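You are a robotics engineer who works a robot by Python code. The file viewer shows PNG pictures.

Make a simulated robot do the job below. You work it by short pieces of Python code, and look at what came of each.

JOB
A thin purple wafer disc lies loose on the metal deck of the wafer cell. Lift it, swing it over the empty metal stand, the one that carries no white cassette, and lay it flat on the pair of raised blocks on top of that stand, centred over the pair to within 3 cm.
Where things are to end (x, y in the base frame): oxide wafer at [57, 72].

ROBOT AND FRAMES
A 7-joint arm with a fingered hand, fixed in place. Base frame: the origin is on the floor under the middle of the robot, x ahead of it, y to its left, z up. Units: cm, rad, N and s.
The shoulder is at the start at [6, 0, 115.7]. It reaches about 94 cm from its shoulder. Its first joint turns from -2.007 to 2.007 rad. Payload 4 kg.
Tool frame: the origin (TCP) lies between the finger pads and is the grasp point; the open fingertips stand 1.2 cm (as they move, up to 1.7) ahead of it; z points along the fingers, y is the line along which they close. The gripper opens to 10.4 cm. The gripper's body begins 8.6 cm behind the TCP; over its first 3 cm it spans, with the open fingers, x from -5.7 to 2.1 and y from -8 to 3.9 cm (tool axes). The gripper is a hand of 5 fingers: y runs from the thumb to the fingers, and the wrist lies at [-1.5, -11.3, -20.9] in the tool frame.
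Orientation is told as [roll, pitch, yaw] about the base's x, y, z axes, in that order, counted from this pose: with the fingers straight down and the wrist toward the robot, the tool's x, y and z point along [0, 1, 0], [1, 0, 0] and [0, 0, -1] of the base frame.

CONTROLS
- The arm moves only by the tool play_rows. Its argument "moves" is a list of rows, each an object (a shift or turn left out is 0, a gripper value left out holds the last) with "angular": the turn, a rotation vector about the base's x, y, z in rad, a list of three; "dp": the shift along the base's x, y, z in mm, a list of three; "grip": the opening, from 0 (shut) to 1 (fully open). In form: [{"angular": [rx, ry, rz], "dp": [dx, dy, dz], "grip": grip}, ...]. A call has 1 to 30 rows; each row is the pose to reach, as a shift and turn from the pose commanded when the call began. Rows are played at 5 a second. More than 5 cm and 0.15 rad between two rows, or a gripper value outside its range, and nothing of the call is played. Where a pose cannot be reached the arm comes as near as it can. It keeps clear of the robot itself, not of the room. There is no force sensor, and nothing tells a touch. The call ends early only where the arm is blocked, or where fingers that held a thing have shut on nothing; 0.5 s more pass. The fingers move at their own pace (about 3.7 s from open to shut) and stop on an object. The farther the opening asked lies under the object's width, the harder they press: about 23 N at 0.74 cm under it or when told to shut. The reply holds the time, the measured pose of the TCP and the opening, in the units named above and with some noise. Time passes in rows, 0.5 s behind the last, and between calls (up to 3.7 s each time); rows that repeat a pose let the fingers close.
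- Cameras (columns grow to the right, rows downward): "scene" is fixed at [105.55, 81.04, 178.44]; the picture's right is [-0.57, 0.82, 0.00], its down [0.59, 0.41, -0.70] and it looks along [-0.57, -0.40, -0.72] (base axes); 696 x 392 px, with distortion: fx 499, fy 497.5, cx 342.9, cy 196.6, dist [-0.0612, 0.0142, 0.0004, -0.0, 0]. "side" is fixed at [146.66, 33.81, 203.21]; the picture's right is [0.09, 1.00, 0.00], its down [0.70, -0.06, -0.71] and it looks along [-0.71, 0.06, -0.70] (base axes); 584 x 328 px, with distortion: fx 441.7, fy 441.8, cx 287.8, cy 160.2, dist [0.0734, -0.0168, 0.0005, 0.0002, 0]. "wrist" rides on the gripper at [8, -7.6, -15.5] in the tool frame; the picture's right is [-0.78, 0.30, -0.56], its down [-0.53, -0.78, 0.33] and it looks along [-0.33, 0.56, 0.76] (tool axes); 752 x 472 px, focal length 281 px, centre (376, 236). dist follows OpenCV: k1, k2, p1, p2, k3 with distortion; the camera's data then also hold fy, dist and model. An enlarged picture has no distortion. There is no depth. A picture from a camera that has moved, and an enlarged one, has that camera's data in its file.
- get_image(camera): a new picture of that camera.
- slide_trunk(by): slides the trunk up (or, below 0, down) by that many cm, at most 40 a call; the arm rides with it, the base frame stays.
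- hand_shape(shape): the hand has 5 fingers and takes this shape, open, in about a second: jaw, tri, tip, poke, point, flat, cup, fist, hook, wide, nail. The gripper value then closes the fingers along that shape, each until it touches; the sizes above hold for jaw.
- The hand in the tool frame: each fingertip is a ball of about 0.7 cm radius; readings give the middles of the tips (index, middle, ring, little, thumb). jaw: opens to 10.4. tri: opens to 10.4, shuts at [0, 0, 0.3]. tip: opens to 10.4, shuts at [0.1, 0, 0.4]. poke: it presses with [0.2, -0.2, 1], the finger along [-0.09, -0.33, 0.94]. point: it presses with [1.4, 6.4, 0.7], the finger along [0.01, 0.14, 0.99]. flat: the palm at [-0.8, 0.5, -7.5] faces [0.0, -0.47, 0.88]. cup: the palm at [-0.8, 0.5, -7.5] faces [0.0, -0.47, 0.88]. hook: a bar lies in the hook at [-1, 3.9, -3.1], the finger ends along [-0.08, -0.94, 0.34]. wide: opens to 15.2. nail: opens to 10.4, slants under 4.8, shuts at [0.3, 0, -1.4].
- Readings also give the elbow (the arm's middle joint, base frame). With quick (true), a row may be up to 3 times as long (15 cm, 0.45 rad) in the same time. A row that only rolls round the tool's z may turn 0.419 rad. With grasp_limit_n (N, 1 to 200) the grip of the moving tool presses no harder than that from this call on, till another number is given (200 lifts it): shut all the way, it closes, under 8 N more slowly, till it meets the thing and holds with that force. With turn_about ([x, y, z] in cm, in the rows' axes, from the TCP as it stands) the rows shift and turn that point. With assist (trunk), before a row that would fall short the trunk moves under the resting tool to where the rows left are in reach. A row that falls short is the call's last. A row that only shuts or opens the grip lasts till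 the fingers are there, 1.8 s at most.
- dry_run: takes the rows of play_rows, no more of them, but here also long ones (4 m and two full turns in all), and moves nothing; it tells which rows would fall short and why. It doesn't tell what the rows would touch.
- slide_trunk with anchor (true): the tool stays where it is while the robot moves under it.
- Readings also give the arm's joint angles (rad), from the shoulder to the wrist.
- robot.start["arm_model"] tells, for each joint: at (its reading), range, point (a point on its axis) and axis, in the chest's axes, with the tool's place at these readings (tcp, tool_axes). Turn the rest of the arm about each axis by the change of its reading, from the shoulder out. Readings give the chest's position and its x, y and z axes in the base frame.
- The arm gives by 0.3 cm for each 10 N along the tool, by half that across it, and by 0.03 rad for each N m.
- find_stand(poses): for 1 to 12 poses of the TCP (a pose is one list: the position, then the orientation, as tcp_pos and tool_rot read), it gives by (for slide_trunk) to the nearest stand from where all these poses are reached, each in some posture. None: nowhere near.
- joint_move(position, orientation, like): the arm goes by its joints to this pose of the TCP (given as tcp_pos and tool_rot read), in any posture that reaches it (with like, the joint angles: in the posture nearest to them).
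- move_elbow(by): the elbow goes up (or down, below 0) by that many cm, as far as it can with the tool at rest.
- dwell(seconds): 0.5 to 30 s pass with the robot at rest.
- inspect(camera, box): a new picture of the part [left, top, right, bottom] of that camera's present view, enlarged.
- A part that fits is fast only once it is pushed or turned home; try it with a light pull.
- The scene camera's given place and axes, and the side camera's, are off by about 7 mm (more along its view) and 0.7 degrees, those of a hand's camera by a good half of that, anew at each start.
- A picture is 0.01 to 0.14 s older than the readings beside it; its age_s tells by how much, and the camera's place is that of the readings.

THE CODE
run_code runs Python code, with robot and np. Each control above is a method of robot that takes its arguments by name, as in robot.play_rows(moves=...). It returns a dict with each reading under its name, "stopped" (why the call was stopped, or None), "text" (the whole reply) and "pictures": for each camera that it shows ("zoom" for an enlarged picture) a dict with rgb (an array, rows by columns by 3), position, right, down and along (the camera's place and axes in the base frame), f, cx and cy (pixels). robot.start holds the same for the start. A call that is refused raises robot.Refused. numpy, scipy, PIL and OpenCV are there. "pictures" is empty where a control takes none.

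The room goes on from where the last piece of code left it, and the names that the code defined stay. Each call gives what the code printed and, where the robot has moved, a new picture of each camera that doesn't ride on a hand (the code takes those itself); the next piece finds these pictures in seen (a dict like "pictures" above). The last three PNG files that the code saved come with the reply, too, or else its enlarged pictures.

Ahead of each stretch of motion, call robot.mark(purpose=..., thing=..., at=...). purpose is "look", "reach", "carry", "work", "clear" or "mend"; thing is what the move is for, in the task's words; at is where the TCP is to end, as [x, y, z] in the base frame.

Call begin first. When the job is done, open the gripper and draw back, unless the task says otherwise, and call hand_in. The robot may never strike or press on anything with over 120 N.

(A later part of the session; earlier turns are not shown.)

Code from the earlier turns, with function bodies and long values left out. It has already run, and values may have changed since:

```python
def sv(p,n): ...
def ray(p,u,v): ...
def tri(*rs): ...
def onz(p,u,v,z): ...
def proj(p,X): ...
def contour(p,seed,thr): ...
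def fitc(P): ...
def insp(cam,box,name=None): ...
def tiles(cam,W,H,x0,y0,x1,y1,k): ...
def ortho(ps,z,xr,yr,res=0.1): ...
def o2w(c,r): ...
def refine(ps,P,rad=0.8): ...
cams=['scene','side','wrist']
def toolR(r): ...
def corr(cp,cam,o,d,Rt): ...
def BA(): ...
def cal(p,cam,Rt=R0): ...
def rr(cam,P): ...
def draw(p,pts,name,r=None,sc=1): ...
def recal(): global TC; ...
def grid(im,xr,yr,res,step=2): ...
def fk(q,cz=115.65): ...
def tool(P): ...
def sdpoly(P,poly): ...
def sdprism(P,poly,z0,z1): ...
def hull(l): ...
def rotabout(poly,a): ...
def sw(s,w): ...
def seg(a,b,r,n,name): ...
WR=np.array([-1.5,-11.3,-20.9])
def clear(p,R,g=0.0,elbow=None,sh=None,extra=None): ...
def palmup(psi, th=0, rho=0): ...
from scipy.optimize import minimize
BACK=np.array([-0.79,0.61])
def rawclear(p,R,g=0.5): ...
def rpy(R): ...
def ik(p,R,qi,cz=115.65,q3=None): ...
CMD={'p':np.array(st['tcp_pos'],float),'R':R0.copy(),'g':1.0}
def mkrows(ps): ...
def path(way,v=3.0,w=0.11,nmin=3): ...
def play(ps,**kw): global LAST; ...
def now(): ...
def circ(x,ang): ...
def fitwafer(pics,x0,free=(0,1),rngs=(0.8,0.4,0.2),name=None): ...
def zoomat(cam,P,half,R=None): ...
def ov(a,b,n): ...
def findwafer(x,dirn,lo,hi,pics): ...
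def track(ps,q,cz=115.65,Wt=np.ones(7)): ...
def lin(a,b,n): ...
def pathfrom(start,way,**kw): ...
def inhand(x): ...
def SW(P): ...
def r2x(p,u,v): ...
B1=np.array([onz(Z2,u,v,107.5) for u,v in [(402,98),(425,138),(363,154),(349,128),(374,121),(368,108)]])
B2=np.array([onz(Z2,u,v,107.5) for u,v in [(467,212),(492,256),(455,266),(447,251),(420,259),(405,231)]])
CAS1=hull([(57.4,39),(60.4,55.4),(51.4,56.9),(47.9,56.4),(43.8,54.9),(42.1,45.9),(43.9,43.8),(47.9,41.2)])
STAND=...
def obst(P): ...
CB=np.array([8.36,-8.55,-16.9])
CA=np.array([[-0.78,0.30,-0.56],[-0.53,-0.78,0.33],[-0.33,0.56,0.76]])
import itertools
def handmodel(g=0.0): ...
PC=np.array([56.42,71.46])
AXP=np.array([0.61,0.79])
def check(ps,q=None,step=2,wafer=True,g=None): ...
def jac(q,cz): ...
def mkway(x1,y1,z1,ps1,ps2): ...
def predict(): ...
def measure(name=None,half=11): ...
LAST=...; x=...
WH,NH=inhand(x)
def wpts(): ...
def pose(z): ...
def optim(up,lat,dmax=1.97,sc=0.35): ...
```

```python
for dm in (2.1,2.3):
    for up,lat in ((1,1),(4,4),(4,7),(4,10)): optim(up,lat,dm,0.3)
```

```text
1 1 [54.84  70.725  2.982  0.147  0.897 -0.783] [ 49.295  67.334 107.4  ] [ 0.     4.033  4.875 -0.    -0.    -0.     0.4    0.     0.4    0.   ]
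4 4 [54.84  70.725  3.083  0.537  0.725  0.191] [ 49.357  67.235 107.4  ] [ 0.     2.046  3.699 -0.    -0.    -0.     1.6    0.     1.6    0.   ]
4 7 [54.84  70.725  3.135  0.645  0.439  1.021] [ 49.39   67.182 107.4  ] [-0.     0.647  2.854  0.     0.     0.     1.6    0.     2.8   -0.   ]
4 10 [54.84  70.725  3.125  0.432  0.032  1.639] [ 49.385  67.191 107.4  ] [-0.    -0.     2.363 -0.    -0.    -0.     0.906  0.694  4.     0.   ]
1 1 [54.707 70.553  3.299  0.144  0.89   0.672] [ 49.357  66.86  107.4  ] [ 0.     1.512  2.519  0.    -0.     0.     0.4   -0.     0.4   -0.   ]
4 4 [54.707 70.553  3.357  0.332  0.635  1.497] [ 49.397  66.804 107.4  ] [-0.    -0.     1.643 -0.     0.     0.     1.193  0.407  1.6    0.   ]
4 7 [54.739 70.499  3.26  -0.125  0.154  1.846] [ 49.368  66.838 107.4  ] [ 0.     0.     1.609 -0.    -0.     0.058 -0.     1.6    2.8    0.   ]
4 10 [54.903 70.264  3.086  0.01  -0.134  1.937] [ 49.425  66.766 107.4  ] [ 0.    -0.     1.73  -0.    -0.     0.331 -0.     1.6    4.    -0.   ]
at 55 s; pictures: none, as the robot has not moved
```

```python
RP=palmup(33.3,2,5.5);PP=np.array([49.38,66.8,107.5])
HOV=PP+[0,-1.5,9.5]
way=[(np.array([58,14,104.5]),palmup(20,3,7),0),(np.array([57.5,25,122.5]),palmup(16,2,7),0),(np.array([53,40,131.5]),palmup(24,2,7),0),(np.array([50,53,132]),palmup(31,2,6),0),(np.array([48.9,63.6,128.5]),RP,0),(HOV+[-0.1,-0.2,5],RP,0),(HOV,RP,0)]
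cs=path(way,v=3.45);print(len(cs));Q=check(cs)
print(robot.dry_run(moves=mkrows(cs[:30]))['text'])
check(pathfrom(cs[-1],[(PP+[-0.4,-0.5,3],RP,0),(PP,RP,0)],v=1.2),Q[-1]);
```

```text
30
0 [54.9  3.  96. ] [ 1.06  1.09  1.04  2.18  0.56 -0.31  1.43] [(1.84, 'deck', 'wafer'), (6.08, 'sheet', 'fing'), (19.73, 'postR', 'wafer')]
2 [56.3  6.7 98.2] [ 0.94  1.08  1.11  2.2   0.61 -0.52  1.51] [(2.97, 'deck', 'fing'), (7.94, 'sheet', 'fing'), (22.02, 'postR', 'wafer')]
4 [ 57.8  11.8 102.3] [ 0.74  1.01  1.19  2.17  0.75 -0.74  1.58] [(5.93, 'deck', 'fing'), (11.5, 'sheet', 'fing'), (18.24, 'cas1', 'wafer')]
6 [ 58.   16.2 107.4] [ 0.62  0.88  1.27  2.12  0.98 -0.81  1.57] [(10.87, 'deck', 'fing'), (14.11, 'cas1', 'wafer'), (14.98, 'st1', 'wafer')]
8 [ 57.9  19.3 113.4] [ 0.57  0.75  1.36  2.04  1.23 -0.84  1.47] [(11.31, 'cas1', 'wafer'), (13.75, 'st1', 'wafer'), (16.77, 'deck', 'fing')]
10 [ 57.7  22.5 119.3] [ 0.52  0.67  1.45  1.93  1.45 -0.91  1.35] [(8.51, 'cas1', 'wafer'), (15.42, 'st1', 'wafer'), (22.7, 'deck', 'fing')]
12 [ 57.2  26.9 124.3] [ 0.4   0.63  1.48  1.78  1.58 -1.01  1.25] [(5.01, 'cas1', 'wafer'), (16.75, 'st1', 'fing'), (23.08, 'glass', 'upper')]
14 [ 55.6  32.1 128.4] [ 0.26  0.62  1.49  1.65  1.65 -1.1   1.16] [(6.05, 'cas1', 'fing'), (18.11, 'st1', 'fing'), (19.47, 'postL', 'wrist')]
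16 [ 53.6  37.9 131.1] [ 0.08  0.64  1.46  1.52  1.67 -1.17  1.1 ] [(5.44, 'cas1', 'fing'), (15.8, 'postL', 'wrist'), (19.66, 'st1', 'fing')]
18 [ 51.8  44.4 131.8] [-0.14  0.69  1.39  1.39  1.64 -1.21  1.08] [(5.36, 'cas1', 'fing'), (12.92, 'postL', 'wrist'), (16.65, 'glass', 'wrist')]
20 [ 50.3  50.9 132. ] [-0.34  0.77  1.33  1.22  1.59 -1.24  1.03] [(5.75, 'cas1', 'fing'), (11.45, 'postL', 'fore'), (12.24, 'glass', 'wrist')]
22 [ 49.4  57.6 131.4] [-0.57  0.87  1.26  1.01  1.54 -1.26  0.97] [(5.48, 'cas1', 'fing'), (7.65, 'glass', 'wrist'), (10.46, 'postL', 'fore')]
24 [ 48.9  63.6 128.6] [-0.75  1.    1.19  0.79  1.48 -1.24  0.92] [(3.46, 'glass', 'wrist'), (4.16, 'cas1', 'fing'), (9.08, 'postL', 'fore')]
26 [ 49.3  65.1 122.1] [-0.76  1.08  1.14  0.84  1.42 -1.17  1.03] [(2.64, 'glass', 'wrist'), (3.36, 'cas1', 'palm'), (9.63, 'postL', 'fore')]
28 [ 49.4  65.3 117.6] [-0.74  1.12  1.11  0.9   1.37 -1.12  1.11] [(2.56, 'glass', 'wrist'), (3.51, 'cas1', 'palm'), (6.93, 'st1', 'fing')]
29 [ 49.4  65.3 117. ] [-0.74  1.13  1.11  0.91  1.37 -1.11  1.12] [(2.56, 'glass', 'wrist'), (3.51, 'cas1', 'palm'), (6.43, 'st1', 'fing')]
max step [0.111 0.069 0.048 0.117 0.128 0.127 0.064]
every row is in reach
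fingertips at the last pose, as now bent (base frame): [[49.8, 64.9, 116.5], [49.1, 66.3, 116.6], [47.8, 67.5, 116.6], [45.9, 68.1, 116.4], [49.4, 65.4, 117.6]]
0 [ 49.3  65.3 116.8] [-0.74  1.13  1.11  0.91  1.37 -1.11  1.13] [(2.52, 'glass', 'wrist'), (3.54, 'cas1', 'palm'), (6.29, 'st1', 'fing')]
2 [ 49.2  65.5 115.4] [-0.75  1.14  1.09  0.92  1.35 -1.1   1.15] [(2.24, 'glass', 'wrist'), (2.93, 'cas1', 'cam'), (5.25, 'st1', 'fing')]
4 [ 49.   65.9 113.3] [-0.75  1.17  1.08  0.93  1.33 -1.08  1.19] [(1.87, 'cas1', 'cam'), (1.91, 'glass', 'wrist'), (4.0, 'st1', 'fing')]
6 [ 49.   66.2 111.2] [-0.76  1.2   1.06  0.93  1.3  -1.07  1.22] [(1.65, 'glass', 'wrist'), (1.94, 'cas1', 'cam'), (3.11, 'stand', 'fing')]
8 [ 49.1  66.5 109.1] [-0.77  1.23  1.04  0.92  1.28 -1.05  1.25] [(1.16, 'stand', 'wafer'), (1.49, 'glass', 'wrist'), (1.89, 'cas1', 'cam')]
10 [ 49.3  66.8 107.7] [-0.78  1.26  1.03  0.91  1.26 -1.03  1.26] [(-0.23, 'stand', 'wafer'), (1.5, 'glass', 'wrist'), (1.69, 'cas1', 'cam')]
11 [ 49.4  66.8 107.5] [-0.78  1.26  1.03  0.9   1.26 -1.03  1.26] [(-0.41, 'stand', 'wafer'), (1.5, 'glass', 'wrist'), (1.66, 'cas1', 'cam')]
max step [0.005 0.017 0.009 0.008 0.012 0.011 0.019]
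at 55 s; pictures: scene, side
```

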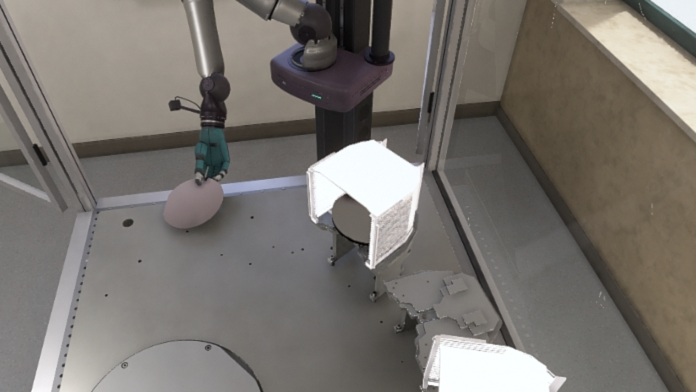

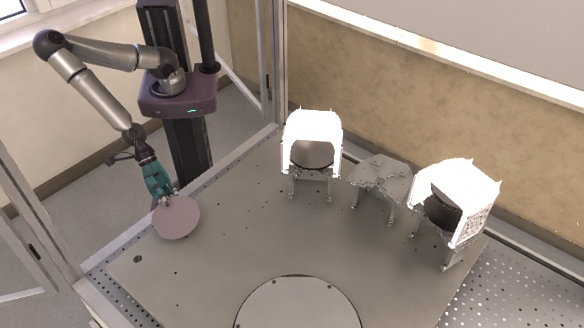

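```python
robot.mark(purpose='carry',thing='purple wafer',at=[float(v) for v in PP])
play(cs)
x,pics=measure()
p,R=now()
sv(robot.get_image(camera='wrist')['pictures']['wrist'],'w1.png')
for c in cams[:2]:
    z=zoomat(c,p+R@[0,-4,-7],19);draw(z,[p+R@WR,p+R@CB]+[p+R@t for t in LAST['fingertips']],f'v_{c}.png',0.7,2)
```

```text
time_s: 62.1
tcp_pos: [49.21, 65.19, 116.99]
tool_rot: [1.238, 1.466, -1.321]
finger_gap: 0.0
shape: jaw
fingertips: [[0.71, 0.58, 0.26], [-1.04, 0.41, 0.32], [-2.66, 0.07, -0.04], [-4.26, 0.27, -1.28], [0.16, -0.6, 0.31]]
joint angles: [-0.73, 1.105, 1.098, 0.944, 1.374, -1.112, 1.143]
elbow: [29.28, 20.87, 131.58]
joints allow a turn about the tool's z of: [1.92, -6.283]
trunk travel left (down, up): [-73.7, 25.3]
chest position: [0.13, 0.32, 115.66]
chest axes: [[1.0, 0.0, -0.0013], [0.0, 1.0, -0.0025], [0.0013, 0.0025, 1.0]]
cmd [ 49.38  65.3  117.  ] err [-0.17 -0.11 -0.01] [-0.002 -0.002 -0.   ]
fit [ 54.367  68.806 116.385   0.004   0.109] [105, 109, 54] med 0.031
in hand (array([-0.231,  0.368,  6.312]), array([ 0.162, -0.985,  0.055]))
at 62 s; pictures: scene, side, w1.png, v_scene.png, v_side.png
```

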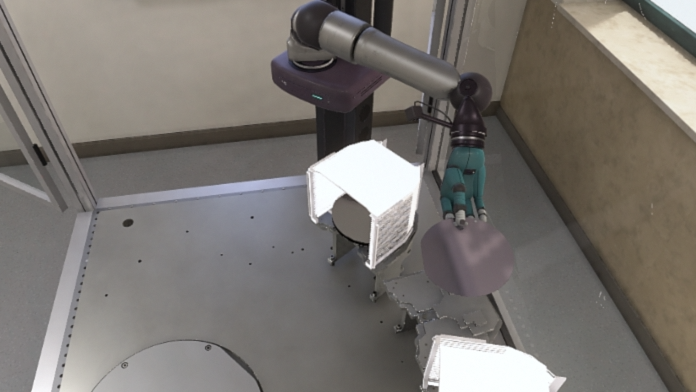

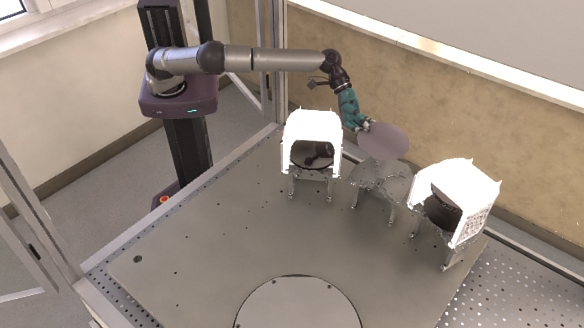

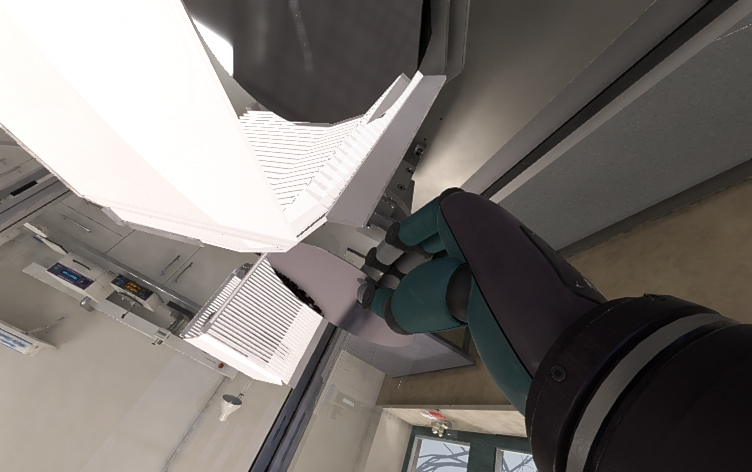

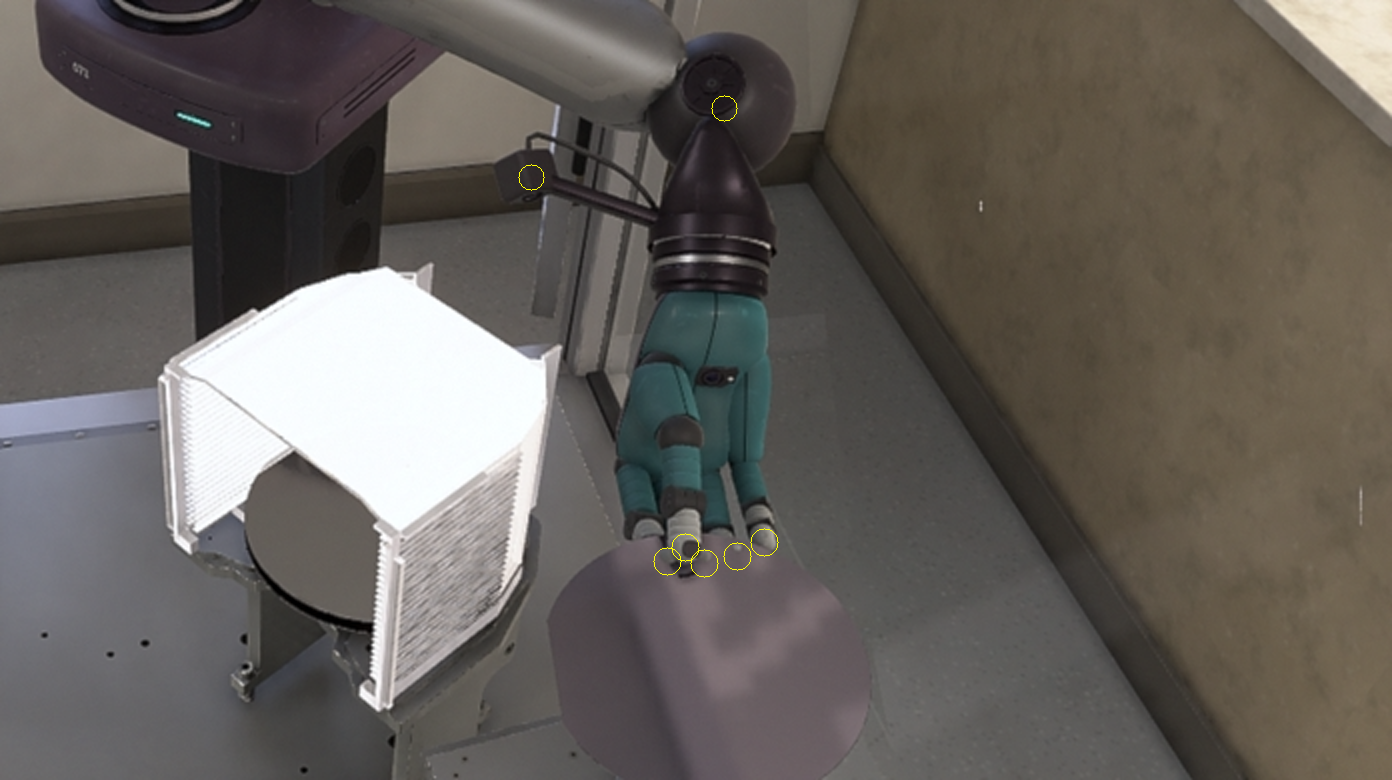

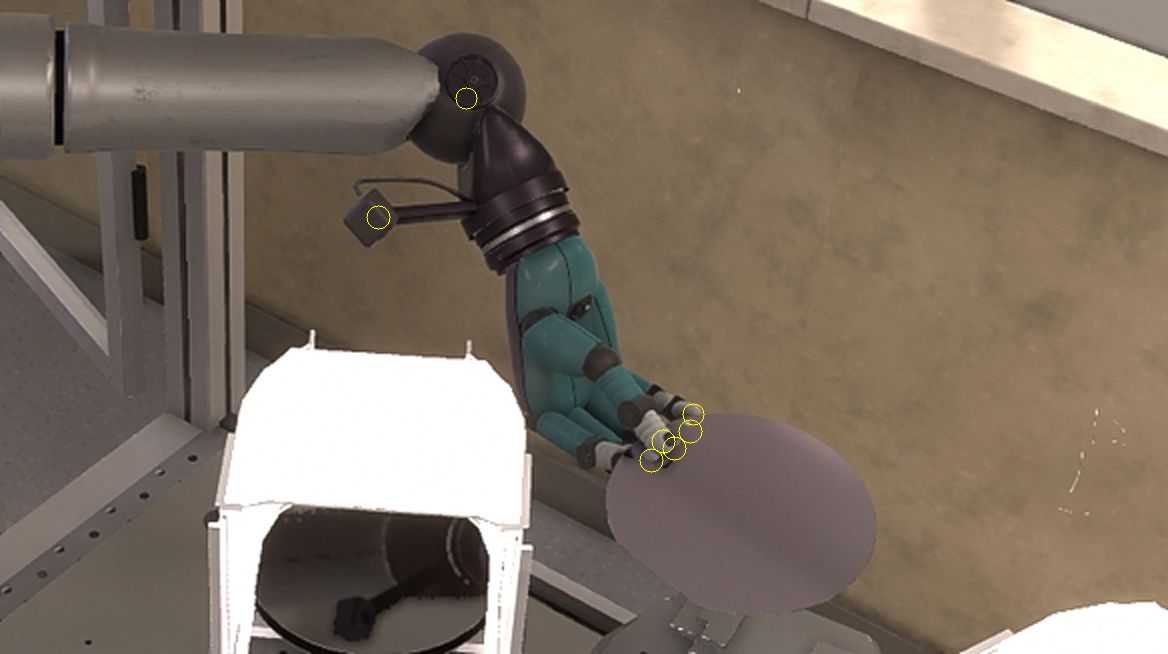

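```python
zs={c:zoomat(c,p+R@[4,-9,-18],8) for c in cams[:2]}
corners=[p+R@(CB+1.2*np.array(c)@CA) for c in itertools.product((-1,1),repeat=3)]
for c in zs: draw(zs[c],corners+[p+R@WR],f'v_{c}.png',None,2)
wq=cal(robot.get_image(camera='wrist')['pictures']['wrist'],'wrist',R)
draw(wq,[[*c,z] for c in CAS1 for z in (109.1,121.1)],'w1.png',None,2)
WH,NH=inhand(x);WPTS=wpts()
```

```text
at 62 s; pictures: v_scene.png, v_side.png, w1.png
```

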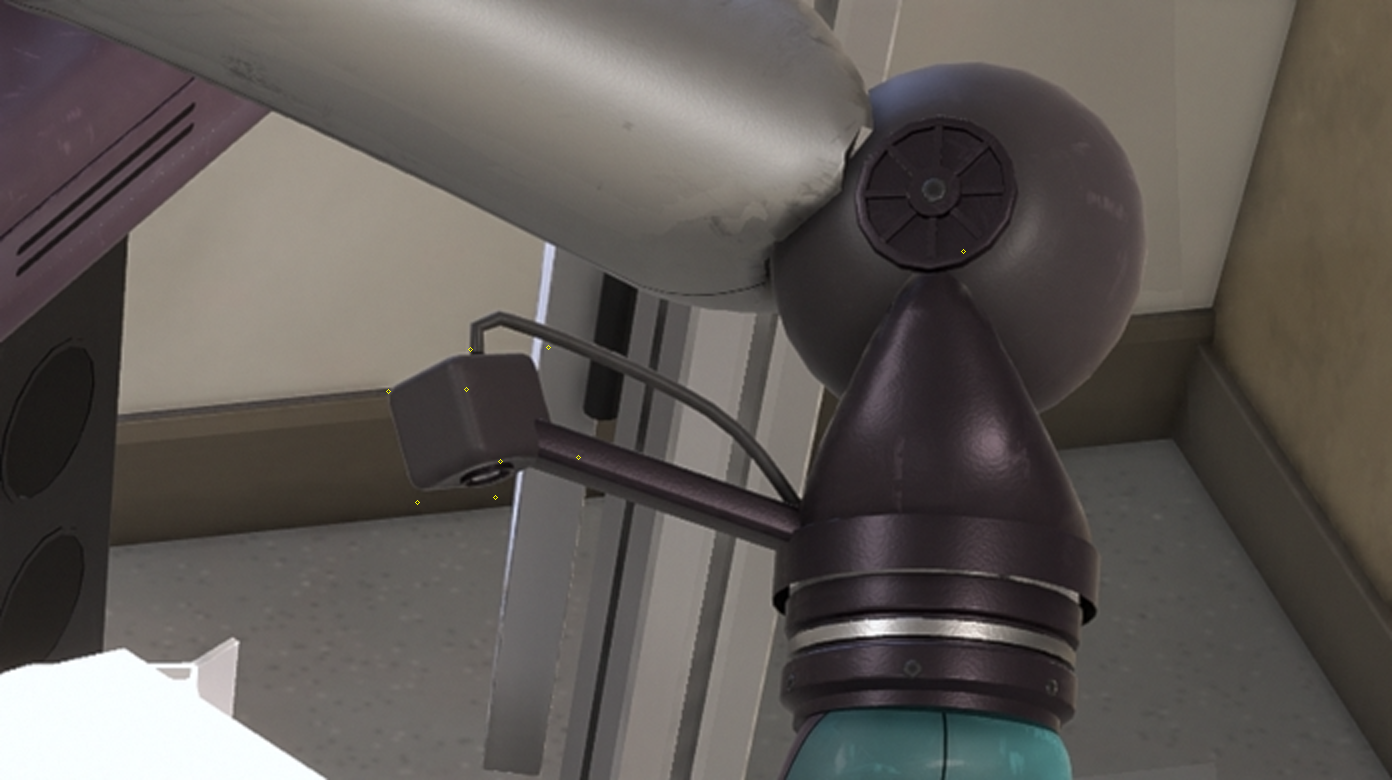

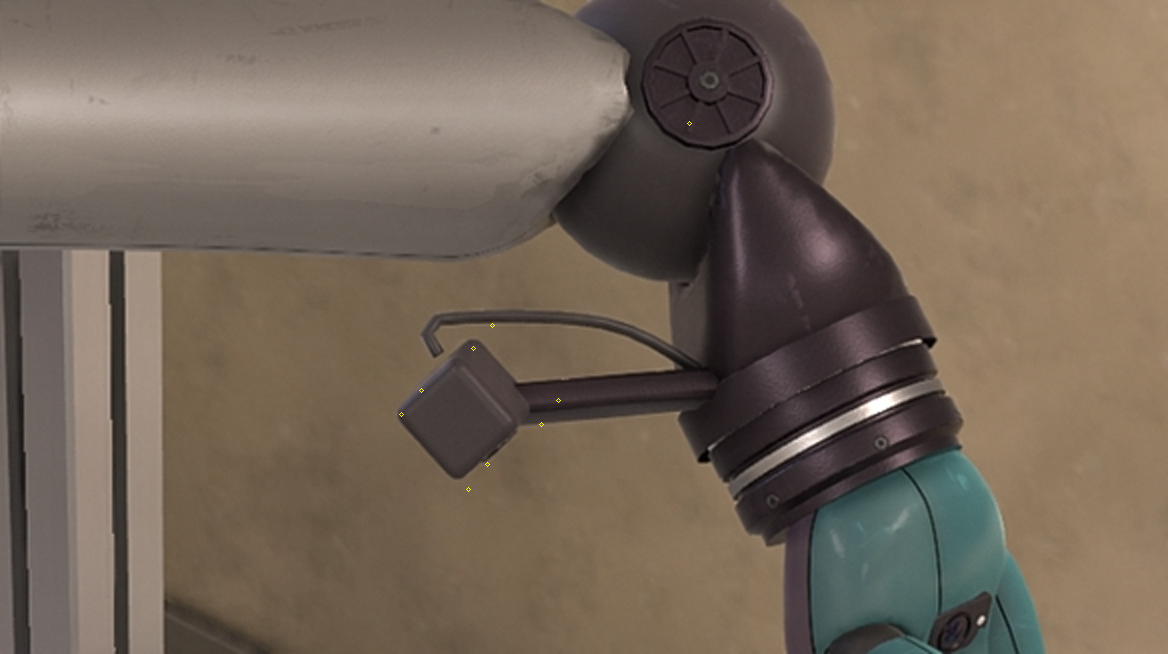

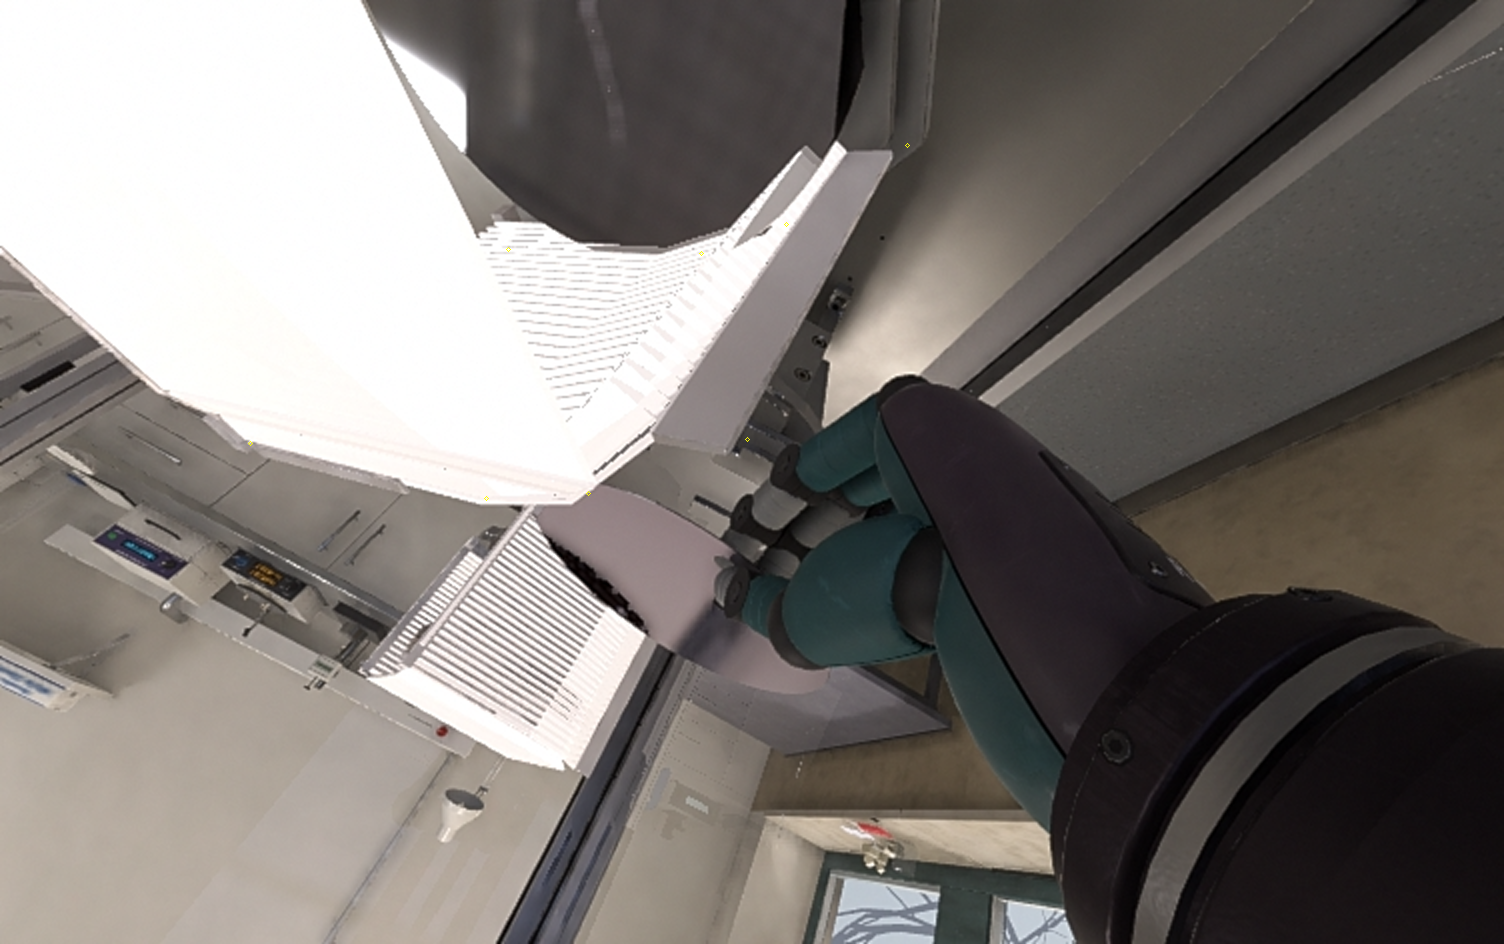

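```python
for up,lat in ((1,3),(2,4),(2,5),(3,6)): z=optim(up,lat,2.35,0.4)
IP=hull([(50.35,70.76),(50.7,69.1),(53.8,66.06),(60.3,67.4),(61.7,69.3),(61.3,75.3),(58.4,77.5),(55.6,77.4)])
def touch_h(p,R):
    c=p+R@WH;n=R@NH;out={}
    zs=lambda P: c[2]-((P[:,:2]-c[:2])@n[:2])/n[2]-0.035
    rim=WPTS@R.T+p
    for k,poly,z in (('near',B1[:,:2],107.53),('far',B2[:,:2],107.53),('inter',IP,107.06),('plate',STAND,106.6)):
        P=np.r_[poly[np.linalg.norm(poly-c[:2],axis=1)<7.5],rim[sdpoly(rim,hull(poly))<0][:,:2]]
        out[k]=round(float((zs(P)-z).min()),2)
    return out
z=optim(2,4,2.35,0.4);PP,RP=pose(z);PP[2]=107.8
print(touch_h(PP,RP),PP+RP@WH,RP@NH)
```

```text
1 3 [54.674 70.51   3.145 -0.115  0.686  0.259] [ 49.23   66.957 107.4  ] [ 0.     2.595  3.39   0.     0.     0.     0.4    0.     1.2   -0.   ]
2 4 [54.674 70.51   3.174  0.013  0.626  0.563] [ 49.251  66.926 107.4  ] [ 0.     1.986  3.028 -0.     0.     0.     0.8    0.     1.6    0.   ]
2 5 [54.674 70.51   3.184  0.048  0.531  0.811] [ 49.261  66.911 107.4  ] [ 0.     1.566  2.786 -0.     0.     0.     0.8   -0.     2.     0.   ]
3 6 [54.674 70.51   3.214  0.175  0.47   1.125] [ 49.282  66.879 107.4  ] [ 0.     0.941  2.412 -0.    -0.    -0.     1.2    0.     2.4   -0.   ]
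2 4 [54.674 70.51   3.174  0.013  0.626  0.563] [ 49.251  66.926 107.4  ] [ 0.     1.986  3.028 -0.     0.     0.     0.8    0.     1.6    0.   ]
{'near': -0.34, 'far': -0.55, 'inter': -0.27, 'plate': 0.17} [ 54.519  70.407 107.394] [ 0.077 -0.015  0.997]
at 62 s; pictures: none, as the robot has not moved
```

```python
def pose(z):
    R=palmup(z[2]*10,z[3]*10,z[4]*10);d=(R@WH)[:2];return np.r_[z[:2]-6.35*d/np.linalg.norm(d),107.4],R
for dm in (2.5,2.65):
    for up,lat in ((1,3),(1,4),(1,5)): z=optim(up,lat,dm,0.4)
z=optim(1,4,2.65,0.4);PP,RP=pose(z);PP[2]=108.2
print(touch_h(PP,RP),PP+RP@WH,RP@NH,(z[:2]-PC)@BACK,(z[:2]-PC)@AXP)
```

```text
1 3 [54.575 70.382  3.11  -0.113  0.687  0.146] [ 49.236  66.945 107.4  ] [ 0.     2.807  3.539  0.     0.     0.     0.4    0.     1.2   -0.   ]
1 4 [54.575 70.382  3.12  -0.078  0.593  0.391] [ 49.246  66.93  107.4  ] [ 0.     2.388  3.3   -0.    -0.    -0.     0.4    0.     1.6    0.   ]
1 5 [54.575 70.382  3.131 -0.042  0.499  0.64 ] [ 49.256  66.915 107.4  ] [ 0.     1.967  3.058 -0.     0.     0.     0.4    0.     2.     0.   ]
1 3 [54.478 70.256  3.34  -0.123  0.679  1.231] [ 49.281  66.607 107.4  ] [ 0.     0.929  1.811 -0.    -0.    -0.     0.4    0.     1.2   -0.   ]
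1 4 [54.478 70.256  3.349 -0.091  0.584  1.471] [ 49.291  66.593 107.4  ] [ 0.     0.519  1.581 -0.     0.     0.     0.4   -0.     1.6   -0.   ]
1 5 [54.478 70.256  3.358 -0.06   0.488  1.715] [ 49.301  66.579 107.4  ] [ 0.     0.106  1.343 -0.     0.    -0.     0.4   -0.     2.    -0.   ]
1 4 [54.478 70.256  3.349 -0.091  0.584  1.471] [ 49.291  66.593 107.4  ] [ 0.     0.519  1.581 -0.     0.     0.     0.4   -0.     1.6   -0.   ]
{'near': 0.17, 'far': 0.07, 'inter': 0.31, 'plate': 0.74} [ 54.454  70.239 107.911] [ 0.066 -0.029  0.997] 0.7999999999999949 -2.1357048575730775
at 62 s; pictures: none, as the robot has not moved
```

```python
G1=np.r_[PP[:2]+[0.05,0.0],109.2]
ds=path([(G1+[-0.25,-0.6,4],RP,0),(G1,RP,0)],v=1.3);check(ds,step=3)
robot.mark(purpose='carry',thing='purple wafer',at=[float(PP[0]),float(PP[1]),107.6])
play(ds)
x,pics=measure('v',12);WH,NH=inhand(x);WPTS=wpts();p,R=now()
print(touch_h(p,R),rawclear(p,R));tp=np.array([p+R@t for t in LAST['fingertips']]);print(tp,sdpoly(tp,STAND))
```

```text
0 [ 49.4  65.3 116.8] [-0.74  1.12  1.09  0.91  1.37 -1.11  1.13] [(2.51, 'glass', 'wrist'), (3.55, 'cas1', 'palm'), (6.26, 'st1', 'fing')]
3 [ 49.1  65.8 114.2] [-0.75  1.15  1.05  0.96  1.29 -1.06  1.23] [(1.9, 'glass', 'wrist'), (2.08, 'cas1', 'cam'), (4.28, 'st1', 'fing')]
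6 [ 49.2  66.4 110.9] [-0.77  1.2   1.02  0.95  1.25 -1.03  1.29] [(1.55, 'glass', 'wrist'), (2.06, 'cas1', 'cam'), (2.67, 'stand', 'fing')]
9 [ 49.3  66.6 109.2] [-0.77  1.23  1.    0.95  1.23 -1.02  1.31] [(1.19, 'stand', 'fing'), (1.51, 'glass', 'wrist'), (1.94, 'cas1', 'cam')]
max step [0.005 0.017 0.018 0.017 0.03  0.016 0.038]
time_s: 64.5
tcp_pos: [49.27, 66.42, 109.32]
tool_rot: [1.696, 1.469, -0.866]
finger_gap: 0.0
shape: jaw
fingertips: [[0.62, 0.71, 0.41], [-1.04, 0.41, 0.32], [-2.66, 0.07, -0.04], [-4.26, 0.27, -1.28], [0.16, -0.6, 0.31]]
joint angles: [-0.761, 1.21, 1.007, 0.977, 1.232, -1.025, 1.323]
elbow: [29.81, 22.62, 128.02]
joints allow a turn about the tool's z of: [1.745, -5.585]
trunk travel left (down, up): [-73.7, 25.3]
chest position: [0.13, 0.33, 115.66]
chest axes: [[1.0, 0.0, -0.0013], [0.0, 1.0, -0.0026], [0.0013, 0.0026, 1.0]]
cmd [ 49.341  66.593 109.2  ] err [-0.071 -0.173  0.12 ] [-0.001  0.003 -0.004]
fit [ 54.419  70.081 109.221   0.026   0.062] [106, 112, 39] med 0.031
in hand (array([-0.256,  0.154,  6.311]), array([ 0.156, -0.986,  0.05 ]))
{'near': 1.5, 'far': 1.4, 'inter': 1.65, 'plate': 2.08} {'glass': np.float64(1.5103004695672357), 'cas1': np.float64(2.028299799537531), 'st1': np.float64(2.9365947912095542), 'stand': np.float64(1.148740040637428), 'cas2': np.float64(22.36065482630335), 'deck': np.float64(12.388609047708204), 'sheet': np.float64(17.95860904770821), 'postL': np.float64(17.643525123505135), 'postR': np.float64(74.31292197029161)}
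[[ 49.997  66.073 108.681]
 [ 48.998  67.43  108.811]
 [ 47.793  68.608 108.982]
 [ 45.898  69.245 108.606]
 [ 49.577  66.503 109.937]] [1.246 1.964 2.921 4.659 1.573]
at 65 s; pictures: scene, side, v0.png, v1.png, v2.png
```

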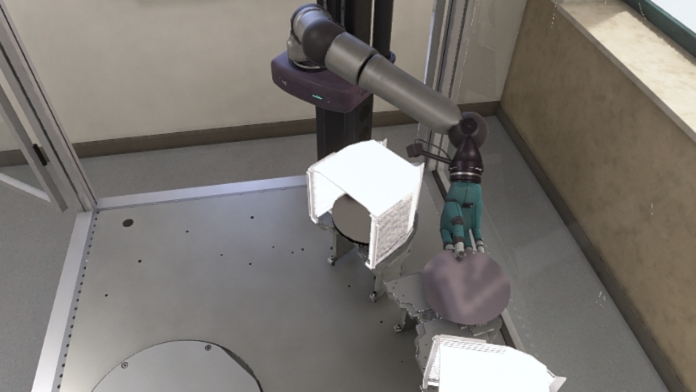

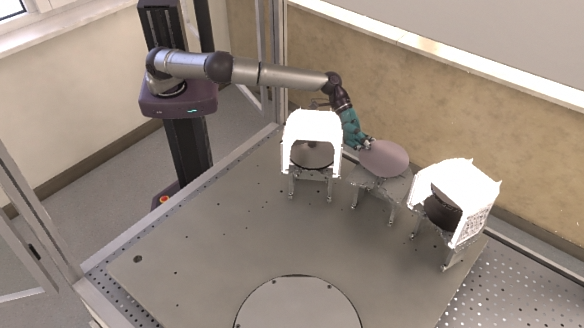

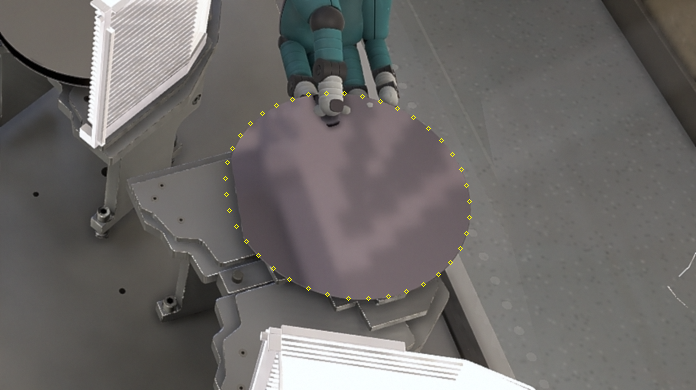

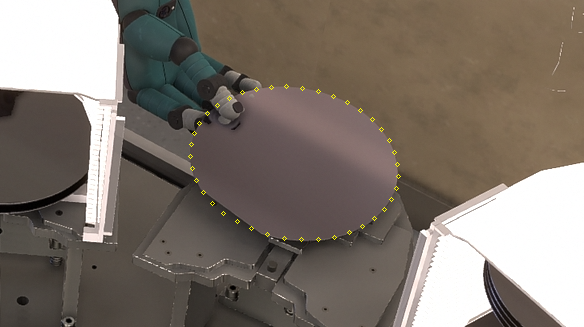

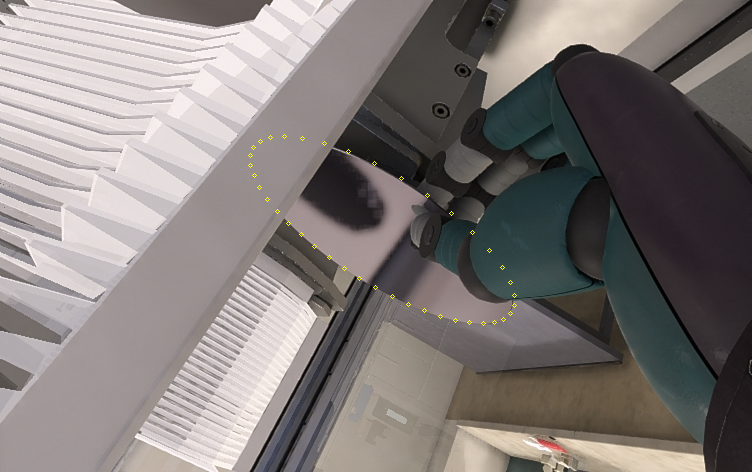

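```python
G2=CMD['p']+[0.08,0.05,-1.68]
robot.mark(purpose='carry',thing='purple wafer',at=[float(v) for v in G2])
play(path([(G2,RP,0)],v=0.5))
x,pics=measure('v',12);p,R=now()
tp=np.array([p+R@t for t in LAST['fingertips']]);print(tp,sdpoly(tp,STAND),(x[:2]-PC)@BACK,(x[:2]-PC)@AXP)
```

```text
time_s: 66.2
tcp_pos: [49.32, 66.55, 107.57]
tool_rot: [1.699, 1.471, -0.863]
finger_gap: 0.0
shape: jaw
fingertips: [[0.62, 0.71, 0.41], [-1.04, 0.41, 0.32], [-2.72, 0.22, 0.0], [-4.26, 0.27, -1.28], [0.16, -0.6, 0.31]]
joint angles: [-0.766, 1.234, 0.991, 0.976, 1.211, -1.011, 1.351]
elbow: [29.81, 22.84, 127.28]
joints allow a turn about the tool's z of: [1.745, -5.585]
trunk travel left (down, up): [-73.7, 25.3]
chest position: [0.13, 0.33, 115.66]
chest axes: [[1.0, 0.0, -0.0013], [0.0, 1.0, -0.0026], [0.0013, 0.0026, 1.0]]
cmd [ 49.421  66.643 107.52 ] err [-0.101 -0.093  0.05 ] [ 0.001  0.004 -0.004]
fit [ 54.462  70.13  107.979   0.077  -0.023] [106, 97, 41] med 0.026
in hand (array([-0.142, -0.345,  6.268]), array([ 0.15 , -0.987, -0.049]))
[[ 50.046  66.205 106.93 ]
 [ 49.048  67.561 107.063]
 [ 47.853  68.799 107.082]
 [ 45.948  69.376 106.864]
 [ 49.627  66.632 108.187]] [1.17  1.89  2.826 4.586 1.499] 0.7353908631328906 -2.244982213411412
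at 66 s; pictures: scene, side, v0.png, v1.png, v2.png
```

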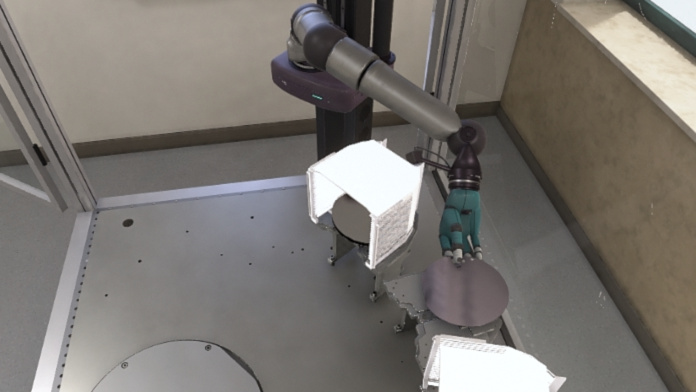

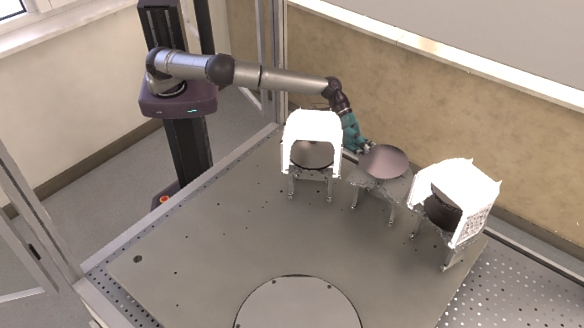

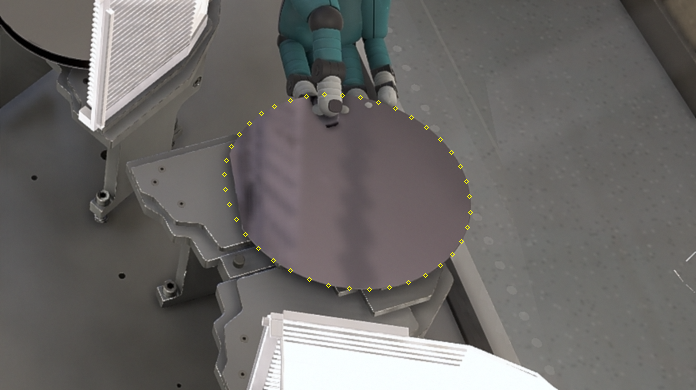

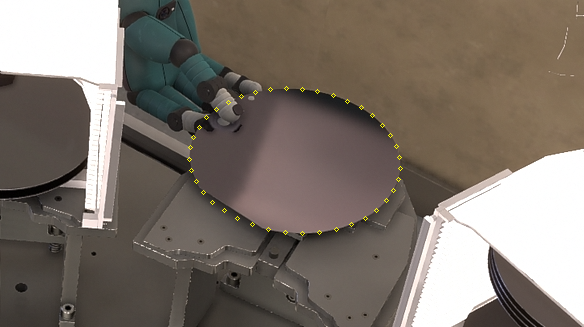

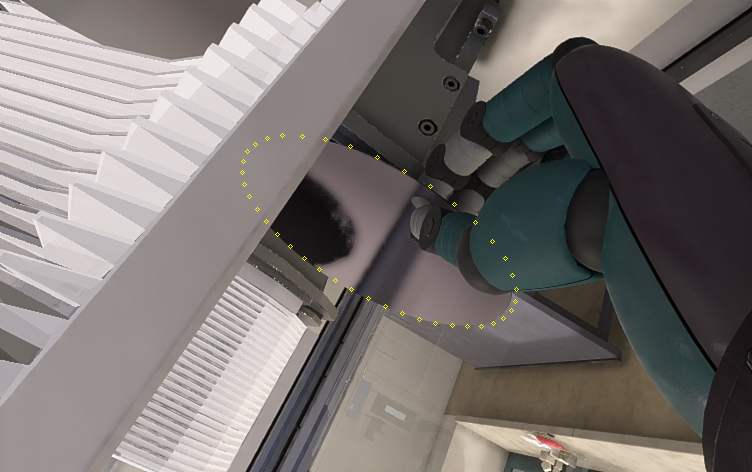

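```python
G3=CMD['p']+[0,0,0.12]
robot.mark(purpose='clear',thing='purple wafer',at=[float(v) for v in G3])
play([(G3,RP,0.0),(G3,RP,0.16)])
x0=np.r_[x[:2],107.75,0,0];pics=[zoomat(c,x0[:3],12) for c in cams]
x=fitwafer(pics,x0,free=range(5),rngs=(0.7,0.4,0.2),name='v');p,R=now()
tp=np.array([p+R@t for t in LAST['fingertips']]);print(tp,sdpoly(tp,STAND),(x[:2]-PC)@BACK,(x[:2]-PC)@AXP,np.linalg.norm(x[:2]-[57,72]))
```

```text
time_s: 67.7
tcp_pos: [49.29, 66.69, 107.54]
tool_rot: [1.693, 1.471, -0.868]
finger_gap: 1.68
shape: jaw
fingertips: [[0.59, 1.49, 0.35], [-1.05, 1.54, 0.41], [-2.73, 1.51, 0.06], [-4.24, 1.69, -1.16], [-0.01, -1.72, 0.32]]
joint angles: [-0.768, 1.234, 0.991, 0.972, 1.213, -1.011, 1.346]
elbow: [29.81, 22.84, 127.28]
joints allow a turn about the tool's z of: [1.745, -5.585]
trunk travel left (down, up): [-73.7, 25.3]
chest position: [0.13, 0.33, 115.66]
chest axes: [[1.0, 0.0, -0.0013], [0.0, 1.0, -0.0026], [0.0013, 0.0026, 1.0]]
cmd [ 49.421  66.643 107.64 ] err [-0.131  0.047 -0.1  ] [ 0.     0.005 -0.003]
fit [ 54.682  70.125 107.924  -0.007  -0.008] [108, 95, 42] med 0.039
[[ 50.     66.278 106.12 ]
 [ 49.159  67.672 105.909]
 [ 47.949  68.881 105.768]
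 [ 46.117  69.454 105.425]
 [ 49.441  67.005 109.254]] [1.201 1.76  2.717 4.405 1.611] 0.5585269602922683 -2.11492253280017 2.981457606478766
at 68 s; pictures: scene, side, v0.png, v1.png, v2.png
```

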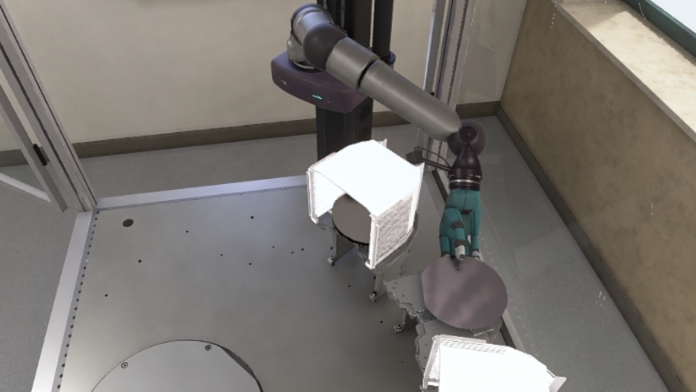

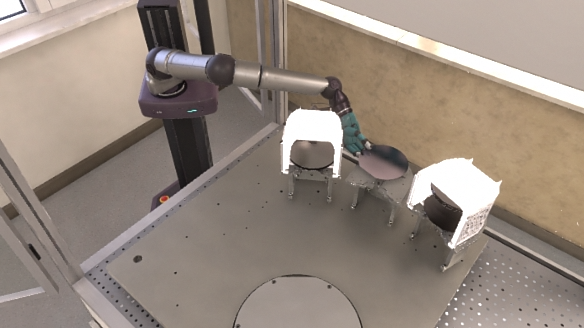

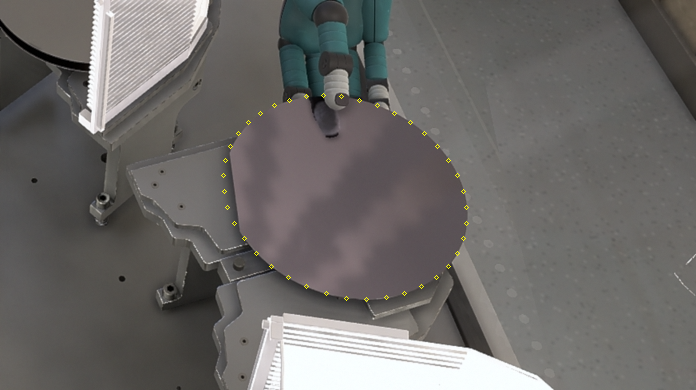

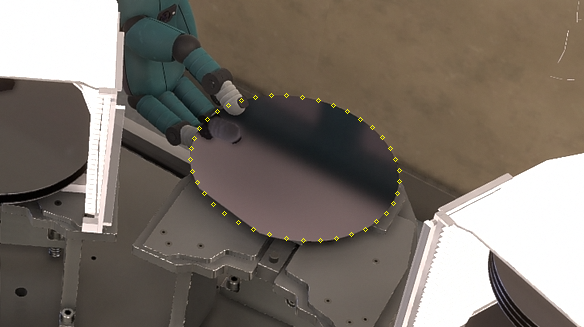

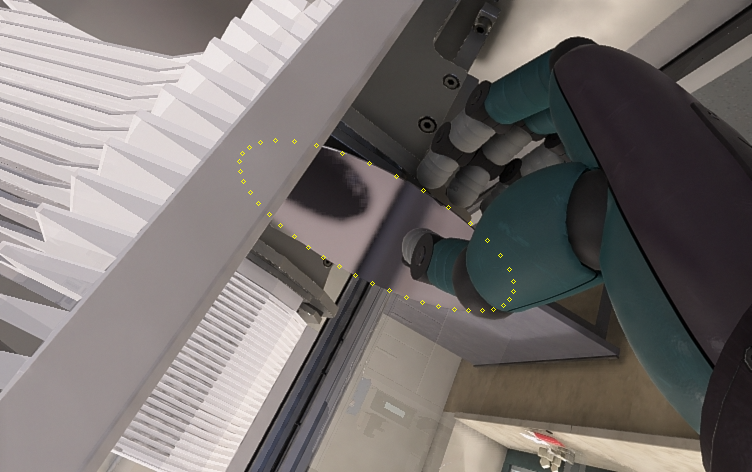

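```python
XL=x.copy();TGT=np.array([56.65,71.6]);dn=np.r_[TGT-XL[:2],0];Ln=np.linalg.norm(dn);dn/=Ln
RN=palmup(33.5,0,1.5);FT=np.array(LAST['fingertips']);mid=RN@(FT[0]+FT[1])/2
nrm=np.array([np.cos(np.radians(33.5)),np.sin(np.radians(33.5)),0])
C0=np.r_[XL[:2],107.8]-8.14*nrm-mid
C1=C0+Ln*dn;BK=C0-0.6*dn
print(C0,C1,Ln)
way=[(np.r_[BK[:2],CMD['p'][2]+0.35],RN,.16),(BK,RN,.16)]
n1=path(way,v=0.8);n2=pathfrom(n1[-1],[(C1,RN,.16)],v=0.45)
Q=check(n1+n2,step=1,wafer=False)
def wgap(P,c):
    d=np.linalg.norm(P[:,:2]-c[:2],axis=1)-7.5;h=np.abs(P[:,2]-c[2]);return np.hypot(np.maximum(d,0),h)-0.75
for pp,RR,g in n1: print(wgap(FT@RR.T+pp,XL))
```

```text
[ 47.682  65.264 109.321] [ 49.65   66.739 109.321] 2.459451244942734
0 [ 49.3  66.6 107.6] [-0.78  1.25  0.99  0.95  1.21 -1.    1.34] [(0.33, 'stand', 'fing'), (1.55, 'glass', 'wrist'), (1.93, 'cas1', 'cam')]
1 [ 49.1  66.4 107.6] [-0.77  1.24  0.99  0.98  1.21 -1.    1.35] [(0.66, 'stand', 'fing'), (1.61, 'glass', 'wrist'), (2.09, 'cas1', 'cam')]
2 [ 48.6  66.  107.7] [-0.75  1.23  1.    1.01  1.21 -1.    1.38] [(1.23, 'stand', 'fing'), (1.72, 'glass', 'wrist'), (2.37, 'cas1', 'cam')]
3 [ 48.   65.6 107.7] [-0.74  1.21  1.    1.05  1.21 -1.    1.41] [(1.85, 'glass', 'wrist'), (1.92, 'stand', 'fing'), (2.71, 'cas1', 'cam')]
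4 [ 47.5  65.1 107.8] [-0.72  1.2   1.01  1.09  1.21 -1.    1.44] [(1.99, 'glass', 'wrist'), (2.61, 'st1', 'palm'), (2.61, 'stand', 'fing')]
5 [ 47.2  64.9 108.3] [-0.71  1.19  1.02  1.11  1.21 -1.    1.45] [(2.06, 'glass', 'wrist'), (2.59, 'st1', 'palm'), (2.97, 'stand', 'fing')]
6 [ 47.2  64.9 108.9] [-0.71  1.18  1.03  1.1   1.22 -1.01  1.44] [(2.06, 'glass', 'wrist'), (2.59, 'st1', 'palm'), (2.99, 'stand', 'fing')]
7 [ 47.2  64.9 109.2] [-0.71  1.17  1.03  1.1   1.23 -1.01  1.43] [(2.06, 'glass', 'wrist'), (2.59, 'st1', 'palm'), (3.04, 'stand', 'fing')]
8 [ 47.2  64.9 109.3] [-0.71  1.17  1.03  1.1   1.23 -1.01  1.43] [(2.06, 'glass', 'wrist'), (2.59, 'st1', 'palm'), (3.07, 'stand', 'fing')]
9 [ 47.3  64.9 109.3] [-0.71  1.17  1.03  1.1   1.23 -1.01  1.43] [(2.07, 'glass', 'wrist'), (2.59, 'st1', 'palm'), (3.0, 'stand', 'fing')]
10 [ 47.4  65.1 109.3] [-0.71  1.18  1.03  1.09  1.23 -1.01  1.42] [(2.1, 'glass', 'wrist'), (2.62, 'st1', 'palm'), (2.79, 'stand', 'fing')]
11 [ 47.7  65.3 109.3] [-0.72  1.18  1.03  1.07  1.23 -1.    1.41] [(2.15, 'glass', 'wrist'), (2.44, 'stand', 'fing'), (2.68, 'st1', 'palm')]
12 [ 48.1  65.6 109.3] [-0.72  1.19  1.03  1.05  1.24 -1.    1.4 ] [(2.03, 'stand', 'fing'), (2.21, 'glass', 'wrist'), (2.48, 'cas1', 'cam')]
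13 [ 48.4  65.8 109.3] [-0.73  1.2   1.03  1.03  1.24 -1.    1.38] [(1.63, 'stand', 'fing'), (2.18, 'cas1', 'cam'), (2.27, 'glass', 'wrist')]
14 [ 48.8  66.1 109.3] [-0.73  1.21  1.03  1.    1.24 -0.99  1.37] [(1.24, 'stand', 'fing'), (1.89, 'cas1', 'cam'), (2.34, 'glass', 'wrist')]
15 [ 49.1  66.3 109.3] [-0.74  1.21  1.03  0.98  1.25 -0.99  1.35] [(0.87, 'stand', 'fing'), (1.59, 'cas1', 'cam'), (2.4, 'glass', 'wrist')]
16 [ 49.4  66.6 109.3] [-0.75  1.22  1.03  0.96  1.25 -0.98  1.34] [(0.6, 'stand', 'fing'), (1.35, 'cas1', 'cam'), (2.45, 'glass', 'wrist')]
17 [ 49.6  66.7 109.3] [-0.75  1.23  1.03  0.95  1.25 -0.98  1.33] [(0.45, 'stand', 'fing'), (1.2, 'cas1', 'cam'), (2.48, 'glass', 'wrist')]
18 [ 49.7  66.7 109.3] [-0.75  1.23  1.03  0.95  1.25 -0.98  1.33] [(0.4, 'stand', 'fing'), (1.15, 'cas1', 'cam'), (2.49, 'glass', 'wrist')]
max step [0.016 0.014 0.008 0.04  0.009 0.005 0.032]
[0.953 1.163 1.304 1.877 0.682]
[0.957 1.152 1.276 1.98  0.686]
[0.953 1.122 1.23  2.214 0.704]
[0.941 1.072 1.32  2.576 0.77 ]
[1.1   1.164 1.566 2.99  1.103]
[0.983 0.997 1.509 3.059 1.686]
[0.67  0.649 1.248 2.875 2.199]
[0.575 0.527 1.162 2.807 2.519]
[0.563 0.506 1.147 2.792 2.626]
at 68 s; pictures: none, as the robot has not moved
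```

```python
RN=palmup(33.3,0,2.5);mid=RN@(FT[0]+FT[1])/2
C0=np.r_[XL[:2],107.8]-8.14*nrm-mid;C1=C0+2.3*dn;BK=C0-0.6*dn
robot.mark(purpose='work',thing='purple wafer',at=[float(v) for v in C1])
n1=path([(np.r_[BK[:2],CMD['p'][2]+0.35],RN,.16),(BK,RN,.16)],v=0.8);n2=pathfrom(n1[-1],[(C1,RN,.16)],v=0.45)
play(n1+n2)
pics=[zoomat(c,np.r_[TGT,107.9],12) for c in cams]
x=fitwafer(pics,findwafer(XL,dn,-0.4,3.2,pics[:2]),free=range(5),rngs=(0.9,0.5,0.2),name='v');p,R=now()
tp=np.array([p+R@t for t in LAST['fingertips']]);print(tp,wgap(tp,x),(x[:2]-PC)@BACK,(x[:2]-PC)@AXP,np.linalg.norm(x[:2]-[57,72]))
```

```text
time_s: 71.9
tcp_pos: [49.35, 66.72, 109.19]
tool_rot: [1.603, 1.528, -0.956]
finger_gap: 1.73
shape: jaw
fingertips: [[0.59, 1.49, 0.35], [-1.05, 1.54, 0.41], [-2.68, 1.52, -0.01], [-4.24, 1.69, -1.16], [-0.01, -1.72, 0.32]]
joint angles: [-0.745, 1.211, 1.026, 0.977, 1.248, -0.997, 1.34]
elbow: [30.05, 22.16, 128.04]
joints allow a turn about the tool's z of: [1.745, -5.585]
trunk travel left (down, up): [-73.7, 25.3]
chest position: [0.13, 0.33, 115.66]
chest axes: [[1.0, 0.0, -0.0013], [0.0, 1.0, -0.0026], [0.0013, 0.0026, 1.0]]
cmd [ 49.507  66.666 109.324] err [-0.157  0.054 -0.134] [ 0.001 -0.001  0.001]
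fit [ 56.384  71.46  107.993  -0.002  -0.008] [100, 93, 37] med 0.054
[[ 50.003  66.368 107.727]
 [ 49.153  67.768 107.607]
 [ 47.906  68.897 107.557]
 [ 46.093  69.56  107.319]
 [ 49.569  66.965 110.908]] [-0.035 -0.021  0.675  2.291  2.24 ] 0.028199455617362545 -0.021807749354597446 0.8189840625976303
at 72 s; pictures: scene, side, v0.png, v1.png, v2.png
```

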